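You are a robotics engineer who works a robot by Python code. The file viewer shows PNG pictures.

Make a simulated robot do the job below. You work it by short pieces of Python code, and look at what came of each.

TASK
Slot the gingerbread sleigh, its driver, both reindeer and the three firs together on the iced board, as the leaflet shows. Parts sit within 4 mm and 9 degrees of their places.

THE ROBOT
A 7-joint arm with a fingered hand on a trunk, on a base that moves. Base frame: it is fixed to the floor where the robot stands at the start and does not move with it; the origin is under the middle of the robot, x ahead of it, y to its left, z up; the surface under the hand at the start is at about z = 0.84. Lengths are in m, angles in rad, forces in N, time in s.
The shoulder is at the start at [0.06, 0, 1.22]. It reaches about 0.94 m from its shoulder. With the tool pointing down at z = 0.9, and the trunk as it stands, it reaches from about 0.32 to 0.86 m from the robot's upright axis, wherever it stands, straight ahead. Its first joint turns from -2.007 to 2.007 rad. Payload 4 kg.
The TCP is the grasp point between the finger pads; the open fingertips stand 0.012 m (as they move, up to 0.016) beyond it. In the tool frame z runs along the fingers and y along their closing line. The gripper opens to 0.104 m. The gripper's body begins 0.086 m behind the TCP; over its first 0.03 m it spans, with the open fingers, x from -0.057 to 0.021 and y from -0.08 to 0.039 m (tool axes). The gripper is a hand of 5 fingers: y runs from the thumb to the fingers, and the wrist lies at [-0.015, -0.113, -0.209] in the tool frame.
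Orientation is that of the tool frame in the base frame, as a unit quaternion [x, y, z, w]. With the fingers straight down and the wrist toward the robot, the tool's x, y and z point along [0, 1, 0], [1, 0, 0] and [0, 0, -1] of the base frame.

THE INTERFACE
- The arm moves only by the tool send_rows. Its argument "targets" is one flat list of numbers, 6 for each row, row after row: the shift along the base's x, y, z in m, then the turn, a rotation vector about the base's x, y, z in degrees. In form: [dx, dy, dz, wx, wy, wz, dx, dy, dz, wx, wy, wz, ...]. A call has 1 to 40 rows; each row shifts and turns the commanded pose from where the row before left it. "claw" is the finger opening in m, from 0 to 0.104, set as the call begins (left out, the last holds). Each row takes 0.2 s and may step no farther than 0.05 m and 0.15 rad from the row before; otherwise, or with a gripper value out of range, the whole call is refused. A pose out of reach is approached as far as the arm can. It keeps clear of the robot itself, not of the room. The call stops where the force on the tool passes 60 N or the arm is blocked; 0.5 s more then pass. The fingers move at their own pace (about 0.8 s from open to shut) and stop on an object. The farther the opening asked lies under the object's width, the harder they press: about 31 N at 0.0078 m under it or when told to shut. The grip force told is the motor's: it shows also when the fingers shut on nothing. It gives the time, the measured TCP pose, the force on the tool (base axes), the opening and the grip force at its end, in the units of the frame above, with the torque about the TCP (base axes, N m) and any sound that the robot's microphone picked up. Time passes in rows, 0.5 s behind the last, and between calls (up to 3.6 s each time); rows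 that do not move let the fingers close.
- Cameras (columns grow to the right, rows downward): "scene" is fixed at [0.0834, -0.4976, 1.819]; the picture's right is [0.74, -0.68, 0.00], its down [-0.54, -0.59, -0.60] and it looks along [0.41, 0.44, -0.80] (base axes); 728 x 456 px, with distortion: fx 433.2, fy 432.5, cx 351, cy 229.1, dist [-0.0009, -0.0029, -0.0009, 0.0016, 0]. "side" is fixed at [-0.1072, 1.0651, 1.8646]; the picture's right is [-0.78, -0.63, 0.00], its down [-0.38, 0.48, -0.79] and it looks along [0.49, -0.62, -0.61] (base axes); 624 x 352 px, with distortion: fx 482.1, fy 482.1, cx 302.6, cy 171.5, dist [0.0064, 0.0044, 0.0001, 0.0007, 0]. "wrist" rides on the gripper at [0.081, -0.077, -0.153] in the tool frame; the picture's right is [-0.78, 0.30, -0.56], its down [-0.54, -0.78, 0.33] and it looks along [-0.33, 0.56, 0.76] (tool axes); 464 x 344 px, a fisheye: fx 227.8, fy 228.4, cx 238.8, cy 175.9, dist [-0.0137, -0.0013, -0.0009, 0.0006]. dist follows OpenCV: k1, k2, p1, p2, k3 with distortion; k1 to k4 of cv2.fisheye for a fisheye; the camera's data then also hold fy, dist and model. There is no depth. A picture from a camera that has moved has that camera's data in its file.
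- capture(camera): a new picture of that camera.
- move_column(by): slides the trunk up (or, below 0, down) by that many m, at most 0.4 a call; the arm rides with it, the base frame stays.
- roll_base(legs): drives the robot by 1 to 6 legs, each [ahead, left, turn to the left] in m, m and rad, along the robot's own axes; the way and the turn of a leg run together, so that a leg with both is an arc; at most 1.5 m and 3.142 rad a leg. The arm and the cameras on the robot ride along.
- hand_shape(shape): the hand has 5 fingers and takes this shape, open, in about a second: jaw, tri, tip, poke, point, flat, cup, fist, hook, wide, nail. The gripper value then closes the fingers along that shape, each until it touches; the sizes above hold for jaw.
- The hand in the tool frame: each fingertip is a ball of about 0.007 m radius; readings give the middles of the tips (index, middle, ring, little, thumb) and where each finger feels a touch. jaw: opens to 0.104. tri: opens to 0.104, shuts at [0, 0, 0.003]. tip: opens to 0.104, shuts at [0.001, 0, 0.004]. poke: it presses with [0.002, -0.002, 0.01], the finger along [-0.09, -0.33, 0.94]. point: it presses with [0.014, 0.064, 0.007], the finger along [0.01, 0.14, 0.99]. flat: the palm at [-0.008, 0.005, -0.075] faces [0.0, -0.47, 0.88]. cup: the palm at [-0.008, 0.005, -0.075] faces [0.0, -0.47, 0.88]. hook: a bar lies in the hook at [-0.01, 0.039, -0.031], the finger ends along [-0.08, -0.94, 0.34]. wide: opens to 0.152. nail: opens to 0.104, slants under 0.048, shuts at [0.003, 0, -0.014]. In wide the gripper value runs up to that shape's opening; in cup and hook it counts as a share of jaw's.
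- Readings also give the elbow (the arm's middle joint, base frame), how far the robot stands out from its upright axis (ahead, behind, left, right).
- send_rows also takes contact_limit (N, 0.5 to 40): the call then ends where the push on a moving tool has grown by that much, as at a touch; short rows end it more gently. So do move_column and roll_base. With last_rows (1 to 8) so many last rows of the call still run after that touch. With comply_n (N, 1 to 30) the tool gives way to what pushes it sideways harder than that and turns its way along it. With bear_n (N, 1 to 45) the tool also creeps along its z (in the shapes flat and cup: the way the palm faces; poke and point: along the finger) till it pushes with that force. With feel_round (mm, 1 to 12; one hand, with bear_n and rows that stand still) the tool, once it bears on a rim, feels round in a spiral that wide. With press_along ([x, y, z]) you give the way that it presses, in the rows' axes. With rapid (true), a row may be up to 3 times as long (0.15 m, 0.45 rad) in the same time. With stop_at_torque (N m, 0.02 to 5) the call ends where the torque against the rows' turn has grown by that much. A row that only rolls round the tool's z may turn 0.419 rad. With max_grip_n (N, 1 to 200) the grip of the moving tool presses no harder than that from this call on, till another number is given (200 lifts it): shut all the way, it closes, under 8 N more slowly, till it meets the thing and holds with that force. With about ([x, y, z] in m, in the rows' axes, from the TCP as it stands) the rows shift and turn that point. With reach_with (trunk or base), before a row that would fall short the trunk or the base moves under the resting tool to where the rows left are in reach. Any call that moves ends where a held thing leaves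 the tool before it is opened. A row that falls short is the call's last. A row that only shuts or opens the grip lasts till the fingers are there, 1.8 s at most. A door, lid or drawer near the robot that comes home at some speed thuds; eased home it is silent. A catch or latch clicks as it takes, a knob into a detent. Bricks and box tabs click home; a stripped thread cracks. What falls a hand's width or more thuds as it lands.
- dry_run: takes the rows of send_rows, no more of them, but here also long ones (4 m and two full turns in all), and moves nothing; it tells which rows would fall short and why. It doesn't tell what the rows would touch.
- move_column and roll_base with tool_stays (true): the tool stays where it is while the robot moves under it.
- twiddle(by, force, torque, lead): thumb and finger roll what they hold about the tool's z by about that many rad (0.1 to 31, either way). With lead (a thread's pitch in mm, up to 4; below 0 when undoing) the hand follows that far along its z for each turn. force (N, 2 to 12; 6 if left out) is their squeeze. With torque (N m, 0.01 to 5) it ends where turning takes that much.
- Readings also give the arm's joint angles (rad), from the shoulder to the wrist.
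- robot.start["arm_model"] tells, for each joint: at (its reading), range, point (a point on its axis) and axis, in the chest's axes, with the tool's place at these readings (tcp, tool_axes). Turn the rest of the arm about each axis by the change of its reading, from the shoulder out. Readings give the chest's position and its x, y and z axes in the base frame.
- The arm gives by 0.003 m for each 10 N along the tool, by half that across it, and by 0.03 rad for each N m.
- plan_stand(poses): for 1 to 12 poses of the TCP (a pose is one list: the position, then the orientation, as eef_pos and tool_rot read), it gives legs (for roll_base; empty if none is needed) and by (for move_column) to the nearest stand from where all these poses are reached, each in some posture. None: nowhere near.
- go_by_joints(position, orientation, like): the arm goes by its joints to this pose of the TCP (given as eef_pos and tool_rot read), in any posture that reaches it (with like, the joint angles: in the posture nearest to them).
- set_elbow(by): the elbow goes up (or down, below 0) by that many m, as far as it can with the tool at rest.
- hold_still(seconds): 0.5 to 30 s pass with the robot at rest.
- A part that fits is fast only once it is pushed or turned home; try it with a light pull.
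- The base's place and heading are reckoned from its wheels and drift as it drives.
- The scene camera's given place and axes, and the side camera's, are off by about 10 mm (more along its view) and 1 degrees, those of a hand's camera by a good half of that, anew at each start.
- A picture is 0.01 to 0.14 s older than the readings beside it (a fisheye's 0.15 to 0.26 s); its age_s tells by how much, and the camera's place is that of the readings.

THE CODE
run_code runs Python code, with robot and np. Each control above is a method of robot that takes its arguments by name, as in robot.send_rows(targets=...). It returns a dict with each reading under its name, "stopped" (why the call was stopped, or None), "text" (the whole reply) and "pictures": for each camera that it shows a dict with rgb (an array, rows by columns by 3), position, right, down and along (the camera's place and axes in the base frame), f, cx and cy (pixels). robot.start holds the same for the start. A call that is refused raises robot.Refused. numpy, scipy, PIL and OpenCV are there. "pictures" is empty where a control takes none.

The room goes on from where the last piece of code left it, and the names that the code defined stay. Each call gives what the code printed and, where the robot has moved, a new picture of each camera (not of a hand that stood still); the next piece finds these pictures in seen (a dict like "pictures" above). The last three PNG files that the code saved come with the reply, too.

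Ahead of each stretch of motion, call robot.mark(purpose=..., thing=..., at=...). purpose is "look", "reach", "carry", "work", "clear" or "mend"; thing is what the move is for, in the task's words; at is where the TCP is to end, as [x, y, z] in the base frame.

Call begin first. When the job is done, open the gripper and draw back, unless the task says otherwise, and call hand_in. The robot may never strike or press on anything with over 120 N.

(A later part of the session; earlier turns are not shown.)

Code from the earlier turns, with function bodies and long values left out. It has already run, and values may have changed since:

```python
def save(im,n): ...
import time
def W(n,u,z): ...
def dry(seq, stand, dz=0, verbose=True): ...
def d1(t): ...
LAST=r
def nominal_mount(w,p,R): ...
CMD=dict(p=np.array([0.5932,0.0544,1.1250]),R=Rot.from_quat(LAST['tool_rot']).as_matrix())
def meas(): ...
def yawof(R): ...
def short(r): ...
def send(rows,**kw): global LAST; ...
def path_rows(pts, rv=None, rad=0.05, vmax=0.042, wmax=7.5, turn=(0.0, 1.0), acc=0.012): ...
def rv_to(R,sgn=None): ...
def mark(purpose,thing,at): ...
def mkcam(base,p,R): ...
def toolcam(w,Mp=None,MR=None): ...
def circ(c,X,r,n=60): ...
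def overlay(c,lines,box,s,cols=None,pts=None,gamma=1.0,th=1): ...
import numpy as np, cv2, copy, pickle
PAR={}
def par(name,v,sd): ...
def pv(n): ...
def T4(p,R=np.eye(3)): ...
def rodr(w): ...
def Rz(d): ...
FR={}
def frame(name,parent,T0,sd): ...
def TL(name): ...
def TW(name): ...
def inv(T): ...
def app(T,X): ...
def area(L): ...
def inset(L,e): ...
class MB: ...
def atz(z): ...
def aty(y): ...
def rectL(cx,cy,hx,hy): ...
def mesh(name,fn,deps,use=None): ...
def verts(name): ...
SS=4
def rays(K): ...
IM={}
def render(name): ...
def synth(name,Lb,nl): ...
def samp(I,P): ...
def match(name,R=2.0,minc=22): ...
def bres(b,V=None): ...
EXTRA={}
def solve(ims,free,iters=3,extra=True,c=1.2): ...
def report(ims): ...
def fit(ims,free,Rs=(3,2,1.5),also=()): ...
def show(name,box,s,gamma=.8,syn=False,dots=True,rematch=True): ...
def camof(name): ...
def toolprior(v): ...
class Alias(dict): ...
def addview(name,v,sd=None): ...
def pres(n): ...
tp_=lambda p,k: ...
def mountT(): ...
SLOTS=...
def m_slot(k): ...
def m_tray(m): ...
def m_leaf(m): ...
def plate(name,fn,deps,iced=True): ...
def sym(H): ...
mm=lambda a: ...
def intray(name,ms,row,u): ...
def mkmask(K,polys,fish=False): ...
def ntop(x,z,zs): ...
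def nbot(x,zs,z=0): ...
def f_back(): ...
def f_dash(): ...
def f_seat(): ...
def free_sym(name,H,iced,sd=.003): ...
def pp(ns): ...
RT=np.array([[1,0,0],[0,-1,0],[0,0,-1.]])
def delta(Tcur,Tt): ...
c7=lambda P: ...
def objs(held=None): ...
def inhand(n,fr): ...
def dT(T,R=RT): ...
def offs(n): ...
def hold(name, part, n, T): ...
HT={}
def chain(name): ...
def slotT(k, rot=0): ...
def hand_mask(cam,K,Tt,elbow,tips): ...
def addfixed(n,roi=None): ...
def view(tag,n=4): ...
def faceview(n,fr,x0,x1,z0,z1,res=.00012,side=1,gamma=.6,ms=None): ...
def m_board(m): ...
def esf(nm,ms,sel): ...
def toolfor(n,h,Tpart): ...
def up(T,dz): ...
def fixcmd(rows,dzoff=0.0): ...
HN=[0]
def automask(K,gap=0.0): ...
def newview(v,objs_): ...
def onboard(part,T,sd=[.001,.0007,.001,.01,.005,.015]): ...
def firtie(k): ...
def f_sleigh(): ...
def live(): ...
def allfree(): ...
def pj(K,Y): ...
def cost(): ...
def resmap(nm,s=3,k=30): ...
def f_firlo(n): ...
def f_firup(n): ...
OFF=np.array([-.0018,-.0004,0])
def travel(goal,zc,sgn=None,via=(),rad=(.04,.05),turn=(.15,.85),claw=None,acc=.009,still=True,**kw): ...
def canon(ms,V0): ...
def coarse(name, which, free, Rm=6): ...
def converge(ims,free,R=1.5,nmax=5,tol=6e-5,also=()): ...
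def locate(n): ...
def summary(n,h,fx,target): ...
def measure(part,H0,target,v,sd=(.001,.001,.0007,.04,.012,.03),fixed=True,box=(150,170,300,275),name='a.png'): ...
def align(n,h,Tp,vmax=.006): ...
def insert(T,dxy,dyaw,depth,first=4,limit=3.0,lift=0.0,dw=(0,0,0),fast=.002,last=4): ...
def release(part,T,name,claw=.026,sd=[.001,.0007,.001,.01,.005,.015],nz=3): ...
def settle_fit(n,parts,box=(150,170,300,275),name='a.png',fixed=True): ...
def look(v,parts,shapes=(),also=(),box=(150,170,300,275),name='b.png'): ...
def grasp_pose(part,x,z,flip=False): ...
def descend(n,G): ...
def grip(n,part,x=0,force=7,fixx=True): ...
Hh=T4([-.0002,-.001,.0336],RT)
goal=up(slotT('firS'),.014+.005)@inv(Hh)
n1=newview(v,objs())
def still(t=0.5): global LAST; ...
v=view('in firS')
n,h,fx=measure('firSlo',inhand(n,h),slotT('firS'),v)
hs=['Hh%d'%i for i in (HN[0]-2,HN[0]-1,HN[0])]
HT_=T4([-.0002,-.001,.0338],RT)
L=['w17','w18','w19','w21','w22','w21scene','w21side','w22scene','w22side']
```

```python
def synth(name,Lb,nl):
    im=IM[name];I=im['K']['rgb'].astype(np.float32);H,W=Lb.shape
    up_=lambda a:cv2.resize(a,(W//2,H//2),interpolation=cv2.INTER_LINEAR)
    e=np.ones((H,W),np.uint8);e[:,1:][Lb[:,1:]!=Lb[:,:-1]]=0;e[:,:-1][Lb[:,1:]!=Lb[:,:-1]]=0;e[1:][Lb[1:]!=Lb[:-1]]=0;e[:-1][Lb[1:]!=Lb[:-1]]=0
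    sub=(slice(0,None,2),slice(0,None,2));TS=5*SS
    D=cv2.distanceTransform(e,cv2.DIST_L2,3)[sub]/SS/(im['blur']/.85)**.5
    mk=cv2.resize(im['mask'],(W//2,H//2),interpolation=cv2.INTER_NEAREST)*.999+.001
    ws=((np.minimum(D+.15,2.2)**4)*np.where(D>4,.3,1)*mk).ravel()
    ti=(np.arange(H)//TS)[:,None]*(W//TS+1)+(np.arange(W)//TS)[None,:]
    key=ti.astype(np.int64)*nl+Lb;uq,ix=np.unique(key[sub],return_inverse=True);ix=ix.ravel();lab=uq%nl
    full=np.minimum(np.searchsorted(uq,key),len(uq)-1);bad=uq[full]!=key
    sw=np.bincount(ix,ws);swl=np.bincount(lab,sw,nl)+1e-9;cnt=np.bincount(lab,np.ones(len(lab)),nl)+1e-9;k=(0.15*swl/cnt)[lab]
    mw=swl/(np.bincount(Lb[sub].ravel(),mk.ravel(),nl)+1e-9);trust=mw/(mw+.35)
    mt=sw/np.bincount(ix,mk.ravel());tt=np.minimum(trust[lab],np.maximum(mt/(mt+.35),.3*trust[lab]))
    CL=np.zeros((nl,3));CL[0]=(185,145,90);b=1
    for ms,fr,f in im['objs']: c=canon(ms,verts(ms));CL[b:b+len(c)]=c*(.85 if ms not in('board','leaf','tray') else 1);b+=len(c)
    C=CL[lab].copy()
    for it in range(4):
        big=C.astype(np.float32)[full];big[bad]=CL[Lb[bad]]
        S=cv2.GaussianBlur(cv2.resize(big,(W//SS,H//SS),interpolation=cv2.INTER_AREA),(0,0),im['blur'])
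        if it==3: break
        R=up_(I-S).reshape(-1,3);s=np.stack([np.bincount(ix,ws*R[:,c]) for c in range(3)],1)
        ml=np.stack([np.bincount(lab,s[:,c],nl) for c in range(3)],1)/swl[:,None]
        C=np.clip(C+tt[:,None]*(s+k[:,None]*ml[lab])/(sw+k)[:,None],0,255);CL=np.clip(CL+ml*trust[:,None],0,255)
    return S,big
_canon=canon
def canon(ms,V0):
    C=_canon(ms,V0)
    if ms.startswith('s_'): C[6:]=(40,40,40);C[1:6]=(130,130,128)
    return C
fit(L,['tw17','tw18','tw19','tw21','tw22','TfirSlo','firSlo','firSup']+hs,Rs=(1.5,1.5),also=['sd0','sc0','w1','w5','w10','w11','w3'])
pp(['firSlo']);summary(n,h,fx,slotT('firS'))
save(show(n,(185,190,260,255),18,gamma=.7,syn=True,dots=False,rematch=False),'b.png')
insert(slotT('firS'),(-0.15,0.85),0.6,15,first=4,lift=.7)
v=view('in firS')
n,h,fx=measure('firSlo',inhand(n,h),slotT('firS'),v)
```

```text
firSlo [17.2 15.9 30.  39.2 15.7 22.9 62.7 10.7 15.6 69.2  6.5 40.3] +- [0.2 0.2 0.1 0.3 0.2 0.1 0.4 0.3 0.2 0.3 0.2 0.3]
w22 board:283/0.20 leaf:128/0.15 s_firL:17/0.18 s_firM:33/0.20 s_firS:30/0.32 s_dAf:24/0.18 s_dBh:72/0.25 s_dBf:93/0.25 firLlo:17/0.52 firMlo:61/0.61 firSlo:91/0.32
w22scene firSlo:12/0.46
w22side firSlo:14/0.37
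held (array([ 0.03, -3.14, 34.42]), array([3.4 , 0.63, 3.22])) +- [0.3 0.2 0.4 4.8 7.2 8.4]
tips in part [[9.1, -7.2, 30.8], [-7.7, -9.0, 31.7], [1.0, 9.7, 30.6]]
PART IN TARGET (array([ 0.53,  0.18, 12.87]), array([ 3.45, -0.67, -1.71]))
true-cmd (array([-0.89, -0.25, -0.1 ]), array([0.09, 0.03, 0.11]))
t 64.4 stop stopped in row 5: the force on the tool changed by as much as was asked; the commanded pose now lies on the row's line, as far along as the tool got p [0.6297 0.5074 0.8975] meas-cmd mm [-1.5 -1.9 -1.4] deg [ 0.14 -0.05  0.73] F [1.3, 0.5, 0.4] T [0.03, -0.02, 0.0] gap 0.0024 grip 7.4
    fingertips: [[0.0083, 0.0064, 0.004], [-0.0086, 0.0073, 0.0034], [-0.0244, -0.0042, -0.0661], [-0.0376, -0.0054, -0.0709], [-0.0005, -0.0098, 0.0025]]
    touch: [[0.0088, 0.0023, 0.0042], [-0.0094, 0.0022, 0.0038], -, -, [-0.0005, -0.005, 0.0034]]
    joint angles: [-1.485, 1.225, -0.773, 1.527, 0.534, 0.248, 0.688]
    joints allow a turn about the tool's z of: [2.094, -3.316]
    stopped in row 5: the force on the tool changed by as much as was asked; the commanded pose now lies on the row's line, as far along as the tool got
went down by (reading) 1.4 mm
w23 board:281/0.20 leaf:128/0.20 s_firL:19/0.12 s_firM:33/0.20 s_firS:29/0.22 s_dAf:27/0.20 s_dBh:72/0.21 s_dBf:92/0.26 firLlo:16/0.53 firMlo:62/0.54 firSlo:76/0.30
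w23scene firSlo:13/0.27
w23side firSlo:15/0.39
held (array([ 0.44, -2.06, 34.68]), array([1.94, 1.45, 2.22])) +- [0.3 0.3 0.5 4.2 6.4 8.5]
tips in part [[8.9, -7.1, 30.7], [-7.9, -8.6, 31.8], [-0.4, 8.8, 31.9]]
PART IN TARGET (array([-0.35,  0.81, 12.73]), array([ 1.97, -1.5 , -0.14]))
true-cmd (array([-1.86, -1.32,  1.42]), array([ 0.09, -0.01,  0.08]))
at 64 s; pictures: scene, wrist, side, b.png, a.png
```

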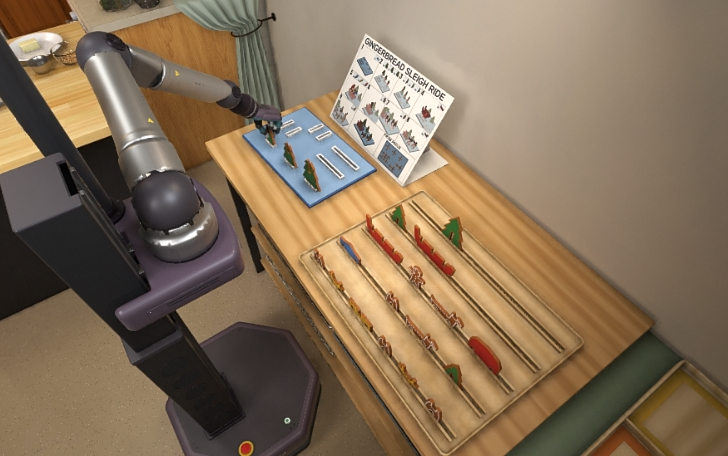

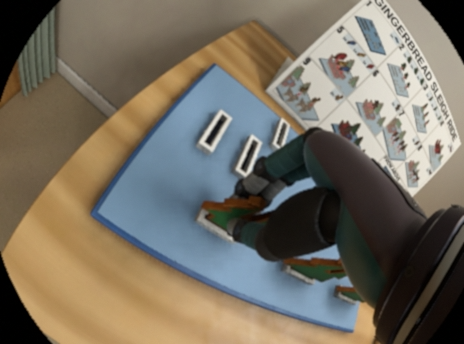

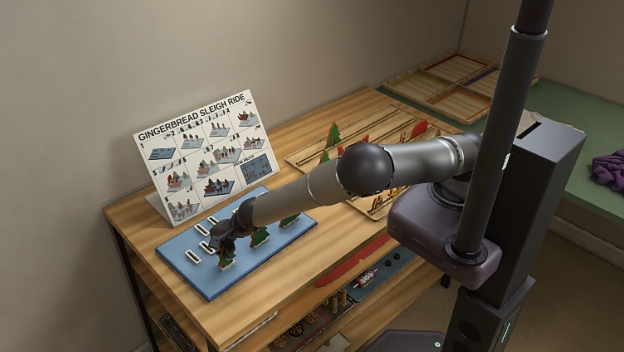

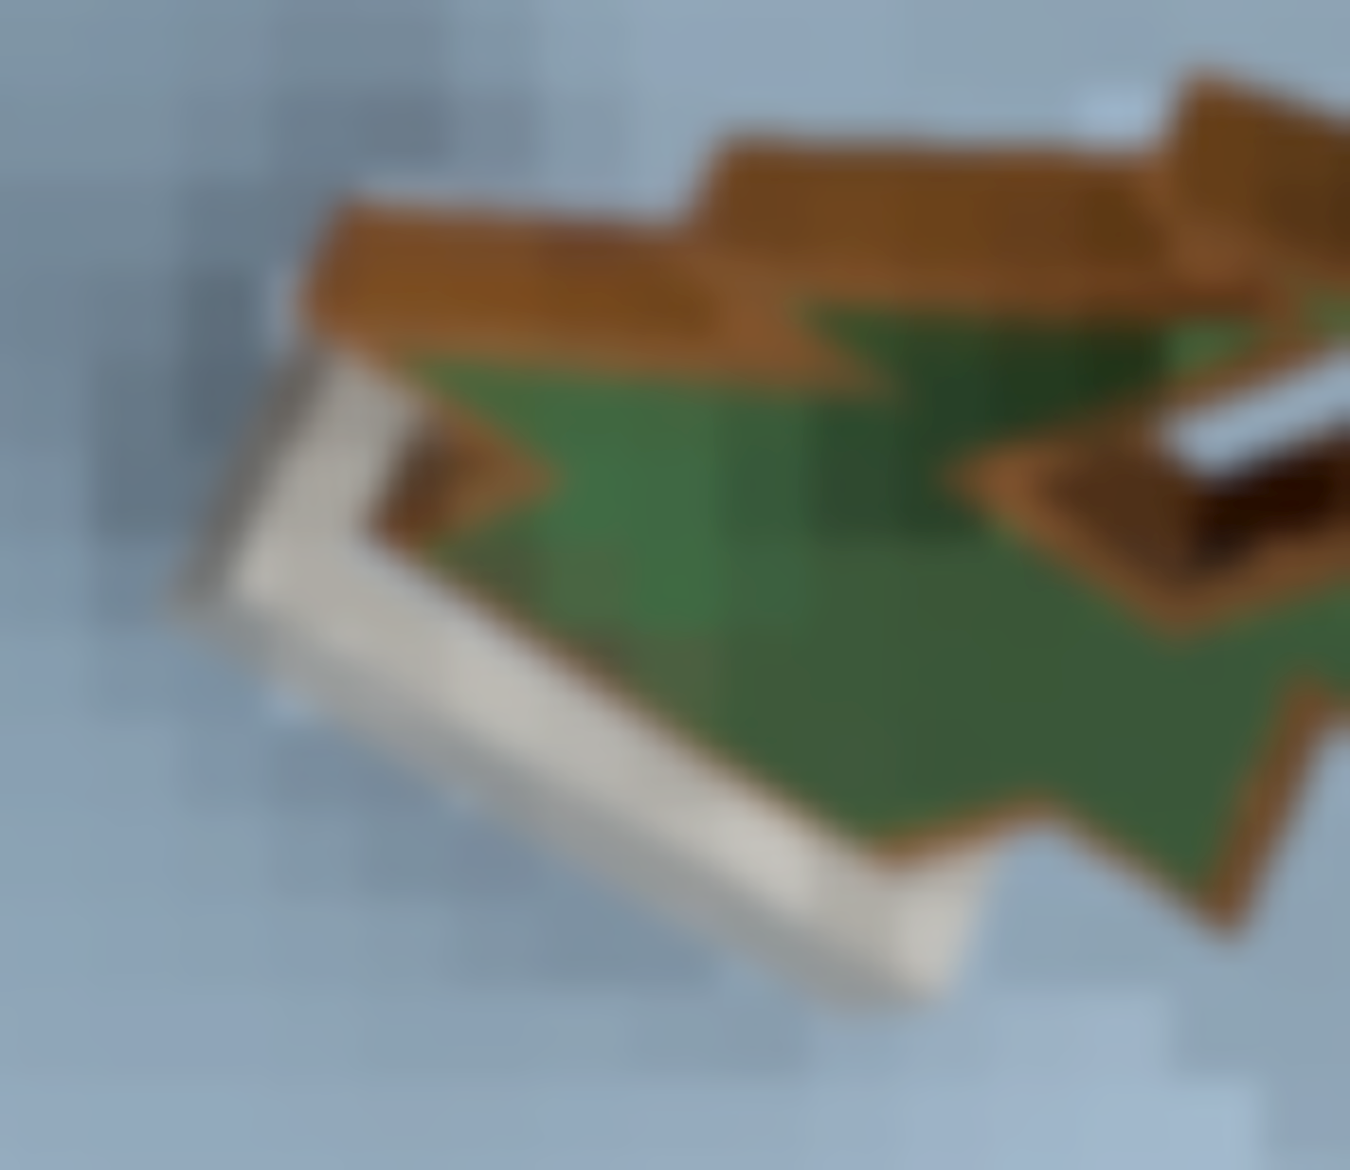

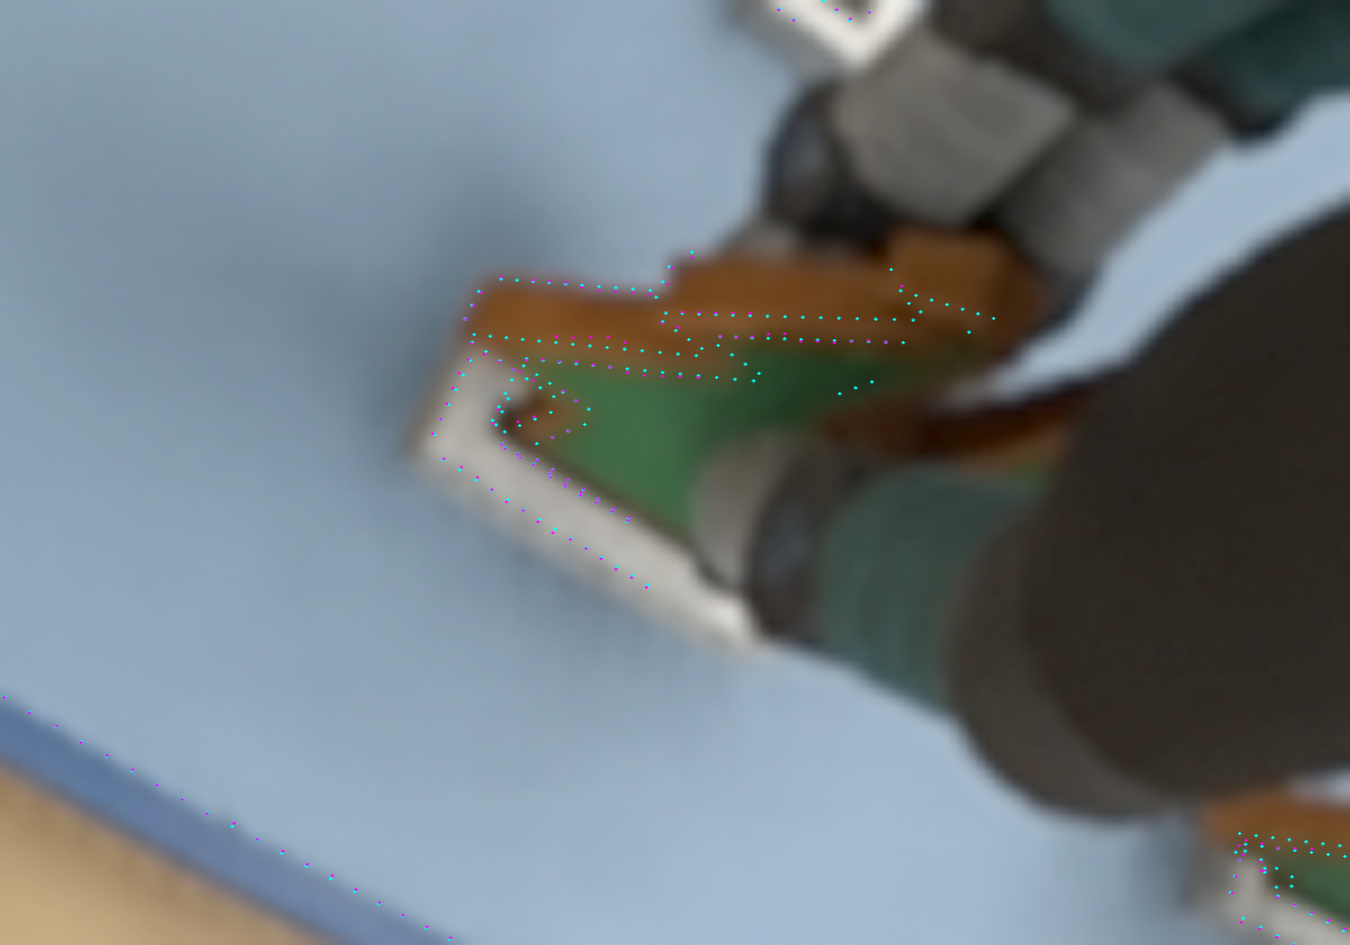

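```python
def m_slot(k):
    def f(m):
        x,y,hl=pv('s_'+k);h,g,w=pv('rim');hx,hy=(hl,g) if SLOTS[k][1] else (g,hl)
        m.prism([rectL(x,y,hx+w,hy+w),rectL(x,y,hx,hy)[::-1]],atz(0.0001),atz(h));m.flat([rectL(x,y,hx,hy)],atz(0.0058))
    return f
for k in SLOTS: mesh('s_'+k,m_slot(k),['s_'+k,'rim'],use=lambda V,ij:(V[ij,2].min(1)>8e-3))
PAR['rim']['sd'][1]=.0005
PAR['firSlo']['v'][1]=.014
hs.append('Hh%d'%HN[0])
for k,nn in zip(hs[1:],('w21','w22','w23')): FR[k+nn]=('t'+nn,T4([0,-.0022,.0340],rodr([.03,0,.03])@RT));PAR[k]['v'][:]=0;PAR[k]['sd'][:]=[.0007,.001,.0004,.02,.01,.02]
L=['w5','w9','w13','w14','w16','w17','w18','w19','w21','w22','w23','w21scene','w21side','w22scene','w22side','w23scene','w23side']
t0=time.time()
fit(L,allfree(),Rs=(1.5,1.5),also=[k for k in live() if k not in L]);print(time.time()-t0)
pp(['firSlo','firMlo','firLlo','thick','rim','s_firS','s_firM','s_firL','s_slN','s_dBf','mount','BfirMlo','BfirLlo','tray','rail'])
for k,nn in zip(hs[1:],('w21','w22','w23')): summary(nn,k+nn,[],slotT('firS'))
save(np.vstack([np.hstack([show(nn,(192,198,244,246),13,gamma=.7,dots=False,rematch=False),show(nn,(192,198,244,246),13,gamma=.7,syn=True,dots=False,rematch=False)]) for nn in ('w22','w23')]),'a.png')
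```

```text
124.09334325790405
firSlo [17.1 15.5 30.  39.2 15.7 22.9 63.2 10.9 15.6 69.1  6.6 40.3] +- [0.1 0.2 0.1 0.3 0.2 0.1 0.4 0.3 0.2 0.3 0.2 0.3]
firMlo [21.  13.5 37.6 45.  20.3 29.  72.9 12.4 19.2 82.7  9.9 46.9] +- [0.2 0.2 0.1 0.2 0.1 0.1 0.3 0.2 0.2 0.2 0.2 0.3]
firLlo [ 25.7  13.3  45.5  52.5  24.3  35.3  86.9  14.7  24.1 101.7  10.5  56.9] +- [0.2 0.2 0.1 0.3 0.2 0.1 0.2 0.1 0.1 0.2 0.2 0.3]
thick [3.2 0.3 2.4] +- [0. 0. 0.]
rim [14.   3.9  5. ] +- [0. 0. 0.]
s_firS [-74.9 100.   17.5] +- [0.1 0.1 0. ]
s_firM [-75.1 -19.9  21.6] +- [0.1 0.1 0.1]
s_firL [ -75.3 -139.7   26.3] +- [0.1 0.1 0.1]
s_slN [  14.9 -109.8   60.3] +- [0.1 0.1 0.1]
s_dBf [ 15.3 149.   24.4] +- [0.1 0.1 0. ]
mount [-1.6  1.6  2.3  1.9 -2.6 -4.3] +- [0.3 0.3 0.4 1.2 1.  1. ]
BfirMlo [ 0.4 -0.6  1.5 -5.5  3.5  2.8] +- [0.2 0.1 0.3 2.2 2.7 1.8]
BfirLlo [ 0.1 -0.3  2.3 -2.3  5.6 -1.8] +- [0.2 0.1 0.2 1.4 1.8 1.2]
tray [  1.2   0.    4.1   0.5  -2.  -10.5] +- [0.4 0.  0.4 0.6 1.2 0.6]
rail [  84.8    4.4    5.4   10.9  135.  -423.7] +- [0.  0.  0.  0.2 0.3 0.5]
w21 board:280/0.16 leaf:127/0.15 s_firL:11/0.15 s_firM:31/0.28 s_firS:24/0.50 s_dAf:33/0.18 s_dBh:75/0.16 s_dBf:93/0.14 firLlo:11/0.47 firMlo:46/0.46 firSlo:80/0.31
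held (array([-0.15, -2.5 , 34.16]), array([2.69, 0.27, 2.15])) +- [0.3 0.3 0.4 5.2 6.6 8.7]
tips in part [[8.9, -7.1, 30.5], [-6.9, -8.0, 30.5], [0.1, 8.5, 30.3]]
PART IN TARGET (array([-0.52,  1.69, 15.85]), array([ 2.7 , -0.38, -1.92]))
true-cmd (array([-1.57, -1.46, -2.04]), array([ 0.14, -0.02,  0.24]))
w22 board:283/0.14 leaf:122/0.12 s_firL:17/0.25 s_firM:33/0.20 s_firS:35/0.37 s_dAf:25/0.10 s_dBh:72/0.17 s_dBf:93/0.16 firLlo:17/0.46 firMlo:60/0.38 firSlo:70/0.33
held (array([-0.19, -2.24, 34.16]), array([2.48, 0.3 , 2.78])) +- [0.3 0.4 0.4 6.3 6.5 9.8]
tips in part [[9.0, -6.9, 30.4], [-7.8, -8.6, 31.2], [1.1, 10.0, 30.4]]
PART IN TARGET (array([ 0.02, -0.62, 12.58]), array([ 2.53, -0.35, -1.23]))
true-cmd (array([-0.55, -1.01, -0.1 ]), array([0.11, 0.01, 0.15]))
w23 board:282/0.19 leaf:126/0.16 s_firL:19/0.17 s_firM:33/0.19 s_firS:31/0.23 s_dAf:27/0.19 s_dBh:72/0.18 s_dBf:91/0.19 firLlo:15/0.41 firMlo:58/0.46 firSlo:76/0.33
held (array([ 0.11, -2.03, 34.03]), array([1.17, 0.55, 3.15])) +- [0.3 0.3 0.4 4.9 6.7 8.4]
tips in part [[8.9, -7.3, 30.1], [-7.9, -9.2, 30.9], [-0.8, 8.4, 31.4]]
PART IN TARGET (array([-0.91,  0.78, 12.77]), array([ 1.2 , -0.61, -1.06]))
true-cmd (array([-1.41, -2.  ,  1.36]), array([ 0.11, -0.02,  0.09]))
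at 64 s; pictures: a.png
```

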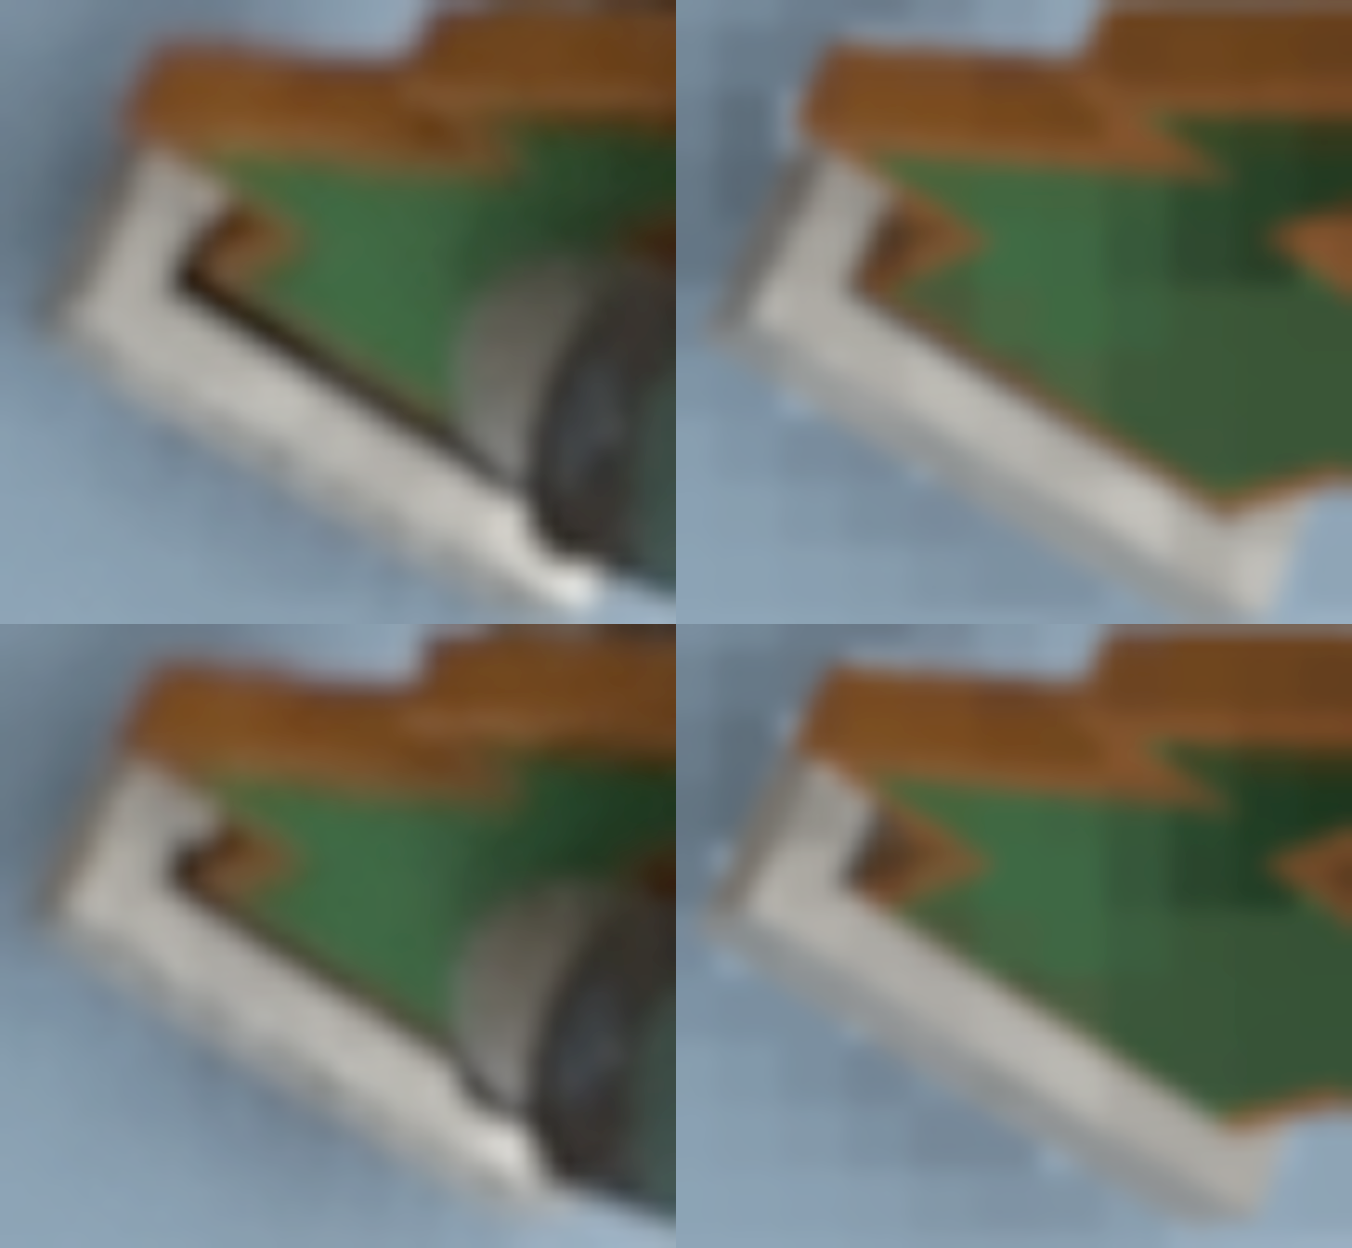

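```python
ZI={'firLlo':[1,3,6,9,11],'firMlo':[1,3,6,9,11],'firSlo':[1,3,6,9,11],'firLup':[1,4,7,8],'firMup':[1,4,7,8],'firSup':[1,4,7,8],'sleigh':[2,4,6,9,11,14,16,18],'cross':[1],'back':[0,2,4],'dash':[0,2,3],'seat':[0,1],'tab':[]}
dz=.0014
for k,ii in ZI.items():
    for a in ('v','mu'): PAR[k][a][ii]-=dz
PAR['firSlo']['v'][1]=.0125
for k in ('driver','leg','antler','deer'):
    for a in ('v','mu'): q=PAR[k][a].reshape(-1,2);q[q[:,1]>.003,1]-=.0055
PAR['tray']['v'][2]+=dz;PAR['tray']['mu'][2]=PAR['tray']['v'][2];PAR['rail']['v'][3]-=dz;PAR['rail']['mu'][3]=PAR['rail']['v'][3];PAR['rail']['sd'][3]=.0001
for k in list(FR):
    if k[0] in 'HB': FR[k]=(FR[k][0],FR[k][1]@T4([0,0,dz]))
for k in HT: HT[k]=HT[k]@T4([0,0,dz])
def firtie(k):
    def f():
        lo=pv(f'fir{k}lo');u=pv(f'fir{k}up');t=pv('tab')[0]
        return np.array([(lo[1]-t)*3,lo[2]-u[0],lo[3]-u[1]-t,lo[4]-u[2],lo[5]-u[3],lo[6]-u[4]-t,lo[7]-u[5],lo[8]-u[6],(lo[0]-pv('s_fir'+k)[2]+.0008)*2])/.0007
    return f
for k in 'LMS': EXTRA['tie'+k]=(firtie(k),[f'fir{k}lo',f'fir{k}up','tab'])
T=slotT('firS');dp=T[:3,:3]@np.array([.0008,-.0004,0])+[0,0,.001]
send([np.r_[dp,0,0,.3]]+[np.zeros(6)]*3)
v=view('over firS')
Hs=inhand('w23',hs[3]+'w23')
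n,h,fx=measure('firSlo',Hs,slotT('firS'),v,sd=(.0004,.0006,.0003,.015,.008,.015),name=None)
def zoom(n,box=(192,198,244,246),s=13,name='a.png'):
    save(np.hstack([show(n,box,s,gamma=.7,dots=False,rematch=False),show(n,box,s,gamma=.7,syn=True,dots=False,rematch=False)]),name)
zoom(n)
```

```text
t 65.3 stop None p [0.6296 0.5097 0.8988] meas-cmd mm [-1.2 -0.2  0.3] deg [-0.02 -0.04  0.31] F [-0.1, 0.0, 1.0] T [0.01, 0.0, -0.02] gap 0.0024 grip 7.0
    mean force: [-0.05, -0.06, -0.3]
    fingertips: [[0.0083, 0.0064, 0.004], [-0.0086, 0.0073, 0.0034], [-0.0244, -0.0042, -0.0661], [-0.0376, -0.0054, -0.0709], [-0.0005, -0.0098, 0.0025]]
    touch: [[0.0084, 0.0019, 0.0036], [-0.009, 0.0022, 0.0037], -, -, [0.0004, -0.0051, 0.002]]
    joint angles: [-1.478, 1.222, -0.768, 1.525, 0.529, 0.246, 0.679]
    joints allow a turn about the tool's z of: [2.094, -3.316]
w24 board:281/0.16 leaf:126/0.15 s_firL:20/0.11 s_firM:33/0.18 s_firS:29/0.26 s_dAf:22/0.20 s_dBh:72/0.12 s_dBf:92/0.15 firLlo:20/0.45 firMlo:69/0.45 firSlo:84/0.46
w24scene firSlo:12/0.47
w24side firSlo:12/0.44
held (array([-0.15, -2.96, 32.79]), array([2.84, 0.67, 4.  ])) +- [0.2 0.2 0.3 4.  4.8 7. ]
tips in part [[9.4, -7.3, 29.1], [-7.4, -9.3, 30.0], [-0.5, 8.3, 29.9]]
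PART IN TARGET (array([-1.05,  0.92, 14.5 ]), array([ 2.96, -0.52, -1.49]))
true-cmd (array([-1.02, -2.56,  0.85]), array([-0.04,  0.1 ,  0.22]))
at 65 s; pictures: scene, wrist, side, a.png
```

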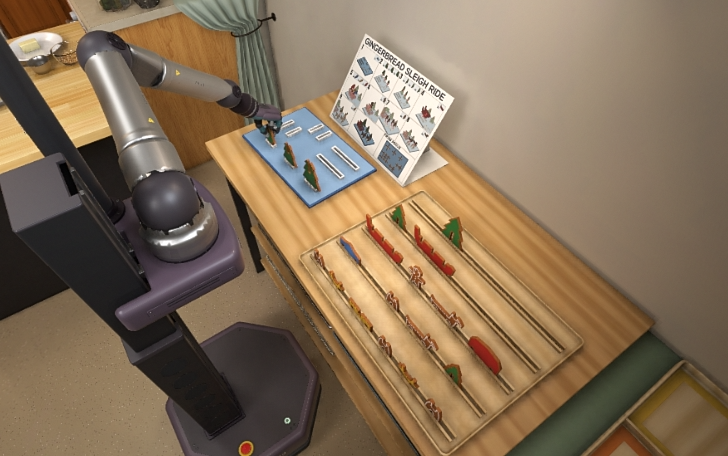

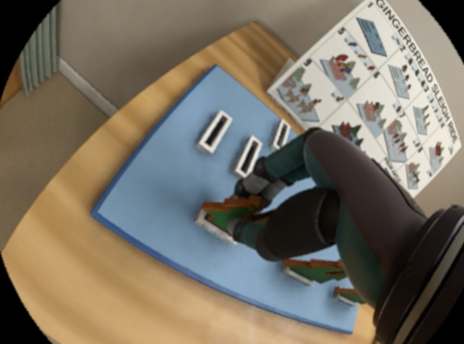

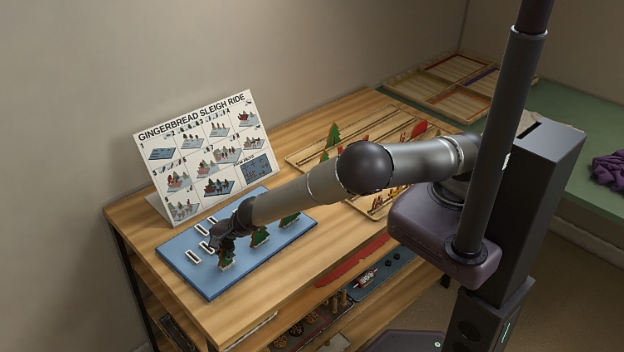

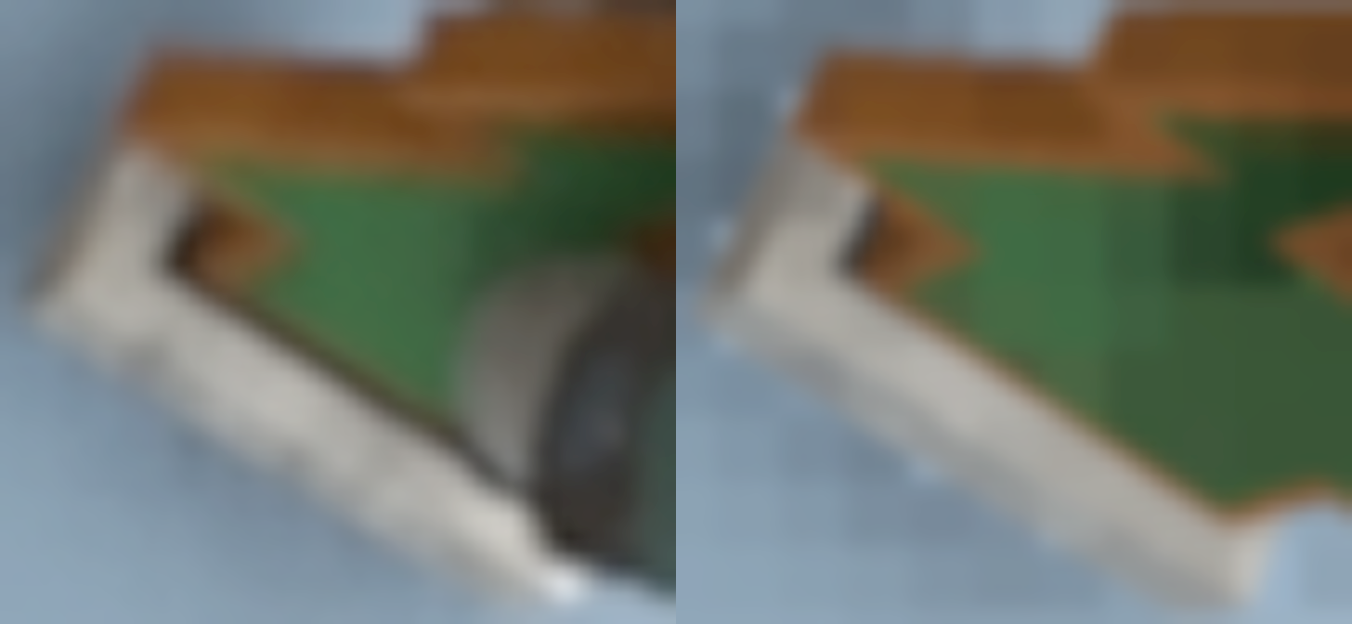

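```python
insert(slotT('firS'),(1.0,0),0,14,first=4)
v=view('in firS')
n,h,fx=measure('firSlo',Hs,slotT('firS'),v,sd=(.0004,.0006,.0003,.015,.008,.015),name=None)
zoom(n)
```

```text
t 67.0 stop stopped in row 6: the force on the tool changed by as much as was asked; the commanded pose now lies on the row's line, as far along as the tool got p [0.6307 0.51   0.8976] meas-cmd mm [-0.1  0.1 -0.9] deg [-0.1  -0.12  0.31] F [-0.2, -1.2, 1.8] T [-0.01, -0.02, 0.01] gap 0.0021 grip 6.6
    fingertips: [[0.0083, 0.0064, 0.004], [-0.0089, 0.0063, 0.0042], [-0.0244, -0.0042, -0.0661], [-0.0376, -0.0054, -0.0709], [0.0001, -0.0111, 0.0027]]
    touch: [[0.0089, 0.0029, 0.0044], [-0.0083, 0.0017, 0.0033], -, -, [0.0, -0.0049, 0.0034]]
    joint angles: [-1.48, 1.227, -0.77, 1.517, 0.529, 0.253, 0.684]
    joints allow a turn about the tool's z of: [1.92, -3.316]
    stopped in row 6: the force on the tool changed by as much as was asked; the commanded pose now lies on the row's line, as far along as the tool got
went down by (reading) 1.2 mm
w25 board:279/0.16 leaf:123/0.17 s_firL:18/0.13 s_firM:33/0.14 s_firS:29/0.21 s_dAf:19/0.18 s_dBh:56/0.17 s_dBf:92/0.13 firLlo:17/0.47 firMlo:65/0.41 firSlo:61/0.37
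w25scene firSlo:9/0.38
w25side firSlo:14/0.28
held (array([-0.71, -1.66, 32.67]), array([1.4 , 1.04, 2.82])) +- [0.2 0.3 0.3 5.8 6.1 8.1]
tips in part [[9.9, -6.9, 28.7], [-7.3, -7.6, 28.8], [0.9, 10.2, 29.7]]
PART IN TARGET (array([ 0.49, -0.64, 13.82]), array([ 1.47, -0.96, -0.27]))
true-cmd (array([-0.75, -1.56,  0.95]), array([-0.01,  0.02,  0.26]))
at 67 s; pictures: scene, wrist, side, a.png
```

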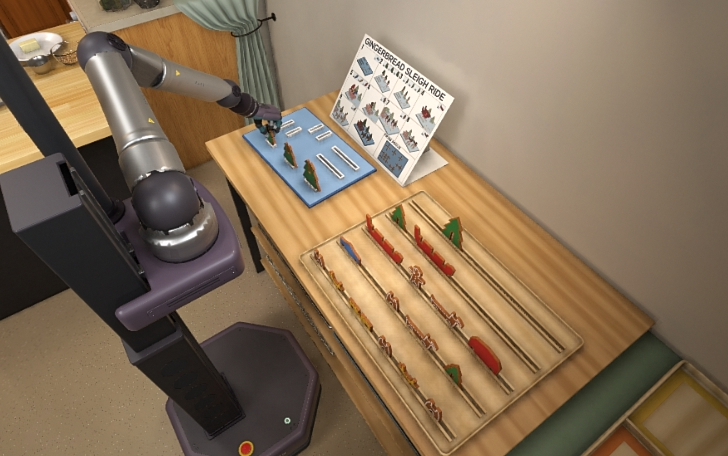

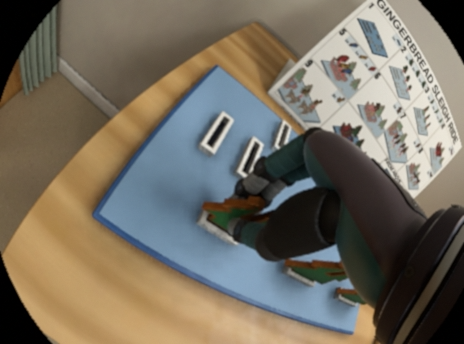

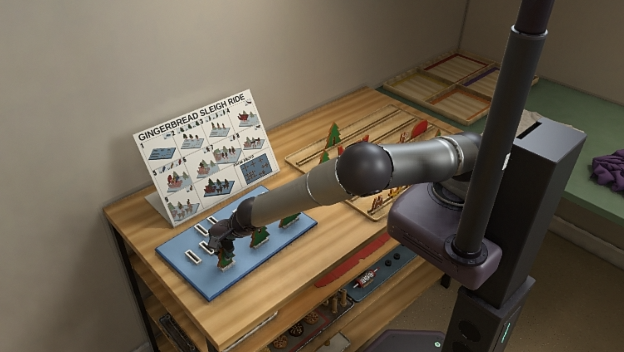

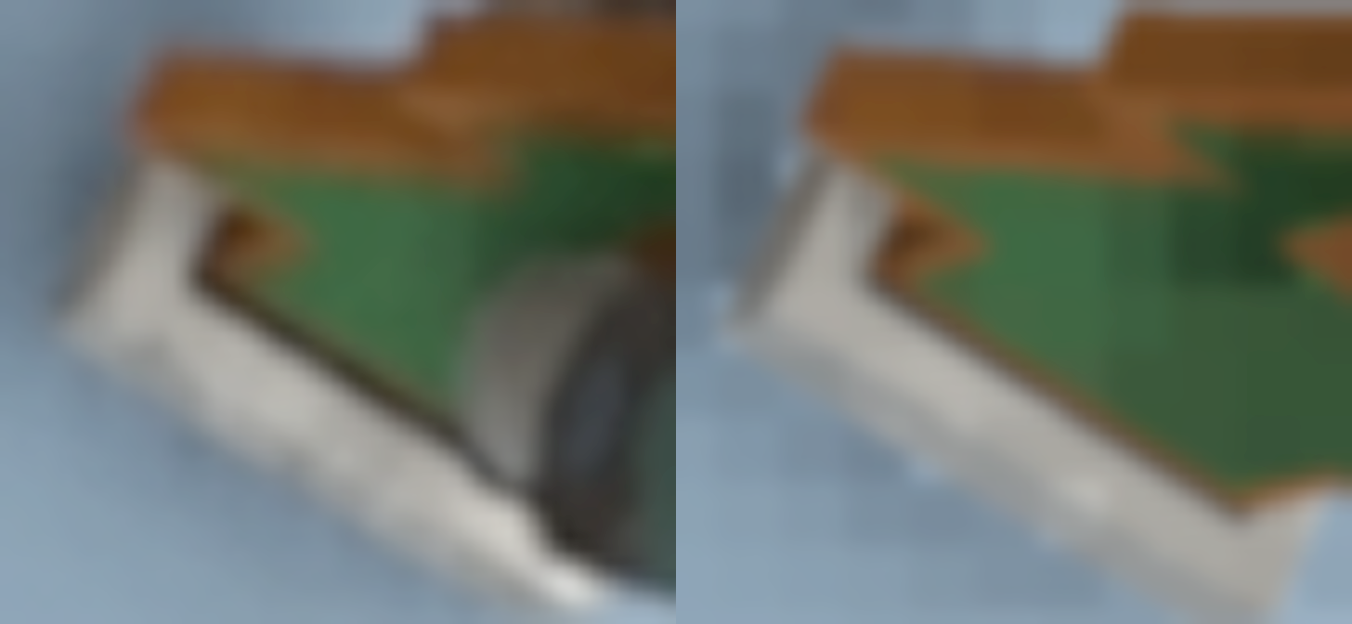

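```python
def feel(T,steps,bear=1.5,hold=3):
    rows=[np.r_[T[:3,:3]@np.array([a,b,0])*1e-3,0,0,0] for a,b in steps]+[np.zeros(6)]*hold
    zm=LAST['eef_pos'][2];r=send(rows,bear_n=bear,press_along=[0,0,-1]);CMD['p'][2]=LAST['eef_pos'][2]
    print('went down by (reading) %.1f mm'%((zm-LAST['eef_pos'][2])*1e3));return r
mark('work','small fir, lower half',CMD['p']+OFF-[0,0,.01])
feel(slotT('firS'),[(-.05,.4)]*4,hold=4)
v=view('in firS')
n,h,fx=measure('firSlo',Hs,slotT('firS'),v,sd=(.0004,.0006,.0005,.03,.015,.015),name=None)
zoom(n)
```

```text
t 68.9 stop None p [0.6285 0.5103 0.8961] meas-cmd mm [-0.8 -0.6 -1.5] deg [-0.1  -0.12  0.31] F [0.8, 0.4, 0.8] T [-0.01, 0.0, -0.02] gap 0.0021 grip 7.1
    mean force: [0.19, -0.25, 0.31]
    fingertips: [[0.0083, 0.0064, 0.004], [-0.0089, 0.0063, 0.0042], [-0.0244, -0.0042, -0.0661], [-0.0376, -0.0054, -0.0709], [0.0001, -0.0111, 0.0027]]
    touch: [[0.0089, 0.0018, 0.0039], [-0.008, 0.0028, 0.0046], -, -, [-0.0008, -0.0046, 0.0034]]
    joint angles: [-1.484, 1.232, -0.77, 1.518, 0.531, 0.248, 0.688]
    joints allow a turn about the tool's z of: [1.92, -3.316]
went down by (reading) 1.5 mm
w26 board:281/0.16 leaf:123/0.13 s_firL:17/0.19 s_firM:32/0.14 s_firS:18/0.24 s_dAf:22/0.18 s_dBh:57/0.19 s_dBf:91/0.18 firLlo:15/0.45 firMlo:59/0.45 firSlo:58/0.42
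w26scene firSlo:8/0.23
w26side firSlo:10/0.37
held (array([-0.68, -1.05, 32.42]), array([-0.29, -0.1 ,  2.93])) +- [0.3 0.2 0.4 4.9 7.2 8.2]
tips in part [[9.3, -7.1, 28.4], [-7.9, -7.9, 28.2], [0.2, 9.9, 29.8]]
PART IN TARGET (array([ 0.65,  0.59, 11.99]), array([-0.21,  0.17, -0.39]))
true-cmd (array([-0.92, -1.21,  0.37]), array([-0.04,  0.07,  0.24]))
at 69 s; pictures: scene, wrist, side, a.png
```

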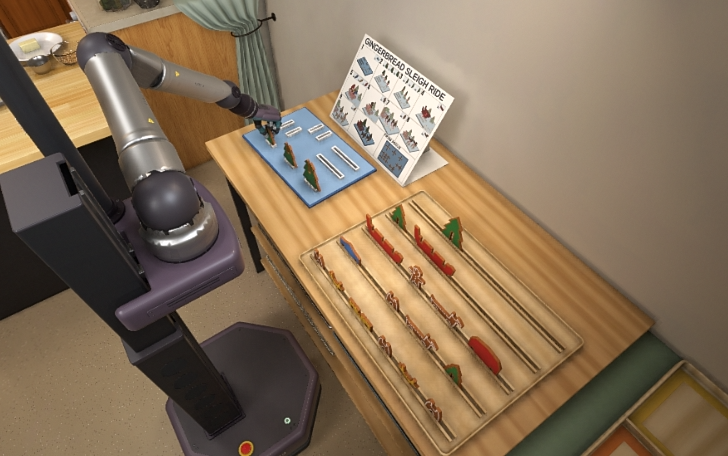

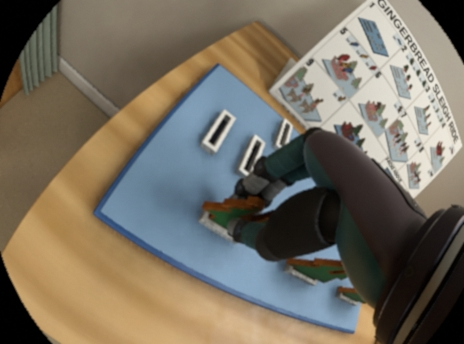

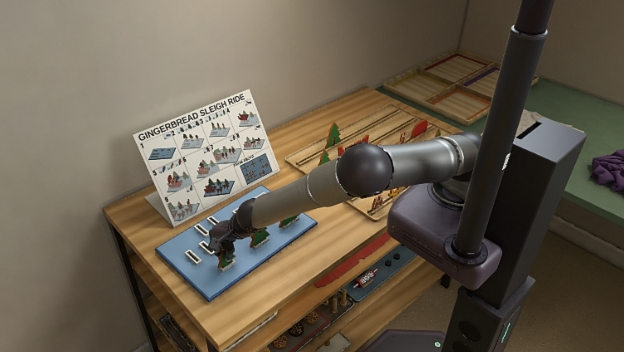

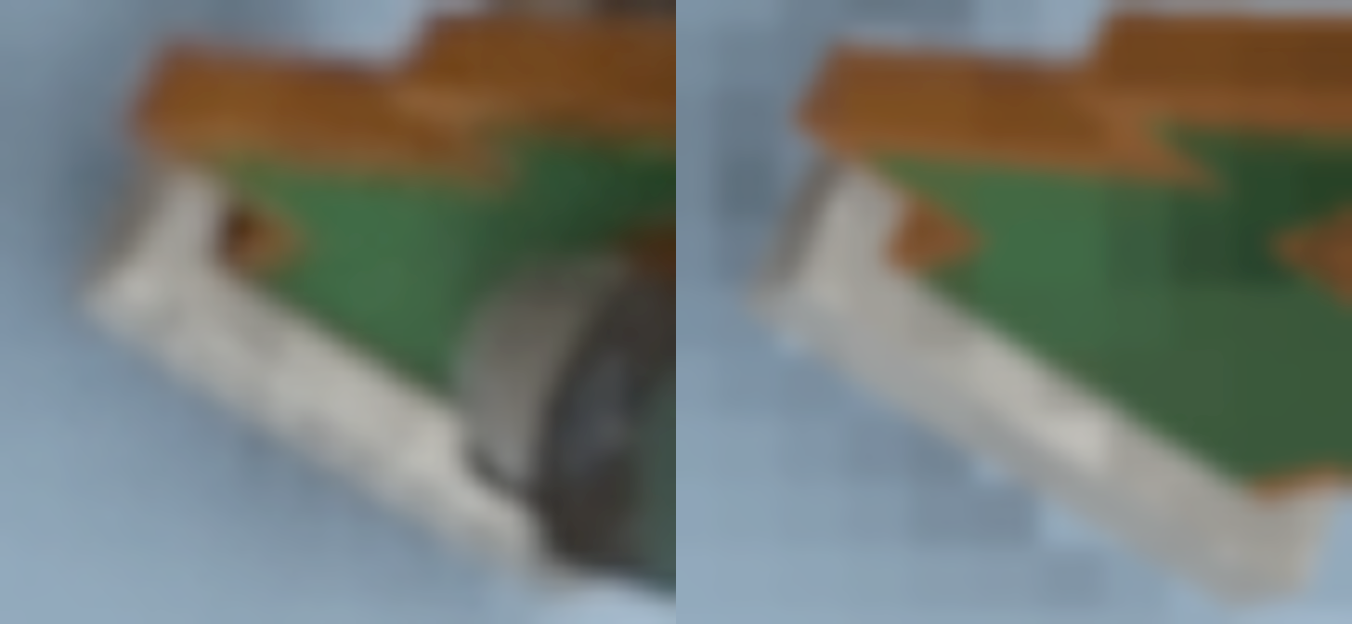

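```python
def seat(T,dxy,depth,limit=3.5,dw=(0,0,0),fast=.002,last=4):
    mid=(depth-last)*1e-3;k=max(1,int(np.ceil(mid/fast)));dp=T[:3,:3]@np.array([dxy[0],dxy[1],0])*1e-3;m=min(k,3)
    rows=[np.r_[(dp/m if i<m else np.zeros(3))+[0,0,-mid/k],np.array(dw)/m*(i<m)] for i in range(k)]+[[0,0,-.001,0,0,0]]*last
    zm=LAST['eef_pos'][2];r=send(rows,contact_limit=limit)
    if r['stopped']: fixcmd(rows,0)
    print('went down by (reading) %.1f mm'%((zm-LAST['eef_pos'][2])*1e3));return r
seat(slotT('firS'),(-.4,-.5),13,last=5)
v=view('in firS')
n,h,fx=measure('firSlo',inhand(n,h),slotT('firS'),v,sd=(.0004,.0006,.0008,.03,.015,.015))
```

```text
t 70.8 stop stopped in row 7: the force on the tool changed by as much as was asked; the commanded pose now lies on the row's line, as far along as the tool got p [0.6303 0.5101 0.8886] meas-cmd mm [ 1.  -0.8 -7.5] deg [-0.02 -0.04  0.31] F [0.0, -0.4, 1.2] T [0.0, -0.02, -0.01] gap 0.0021 grip 7.4
    fingertips: [[0.0083, 0.0064, 0.004], [-0.0089, 0.0063, 0.0042], [-0.0244, -0.0042, -0.0661], [-0.0376, -0.0054, -0.0709], [0.0001, -0.0111, 0.0027]]
    touch: [[0.009, 0.0015, 0.0036], [-0.0085, 0.0023, 0.004], -, -, [-0.0001, -0.0056, 0.0034]]
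    joint angles: [-1.475, 1.248, -0.761, 1.51, 0.532, 0.239, 0.691]
    joints allow a turn about the tool's z of: [2.094, -3.316]
    stopped in row 7: the force on the tool changed by as much as was asked; the commanded pose now lies on the row's line, as far along as the tool got
went down by (reading) 7.5 mm
w27 board:283/0.15 leaf:112/0.18 s_firL:9/0.13 s_firM:32/0.19 s_firS:14/0.38 s_dAf:22/0.26 s_dBh:52/0.17 s_dBf:92/0.21 firLlo:6/1.04 firMlo:47/0.48 firSlo:62/0.40
w27scene firSlo:7/0.18
w27side firSlo:6/0.31
held (array([-1.06, -2.24, 32.53]), array([ 2.33, -0.17,  3.02])) +- [0.2 0.3 0.6 6.9 8.3 8.9]
tips in part [[9.7, -7.0, 28.9], [-7.5, -7.8, 28.6], [0.6, 10.1, 29.4]]
PART IN TARGET (array([-0.03,  0.39,  3.96]), array([ 2.43,  0.29, -0.49]))
true-cmd (array([-0.04, -1.14, -0.05]), array([-0.03,  0.09,  0.24]))
at 71 s; pictures: scene, wrist, side, a.png
```

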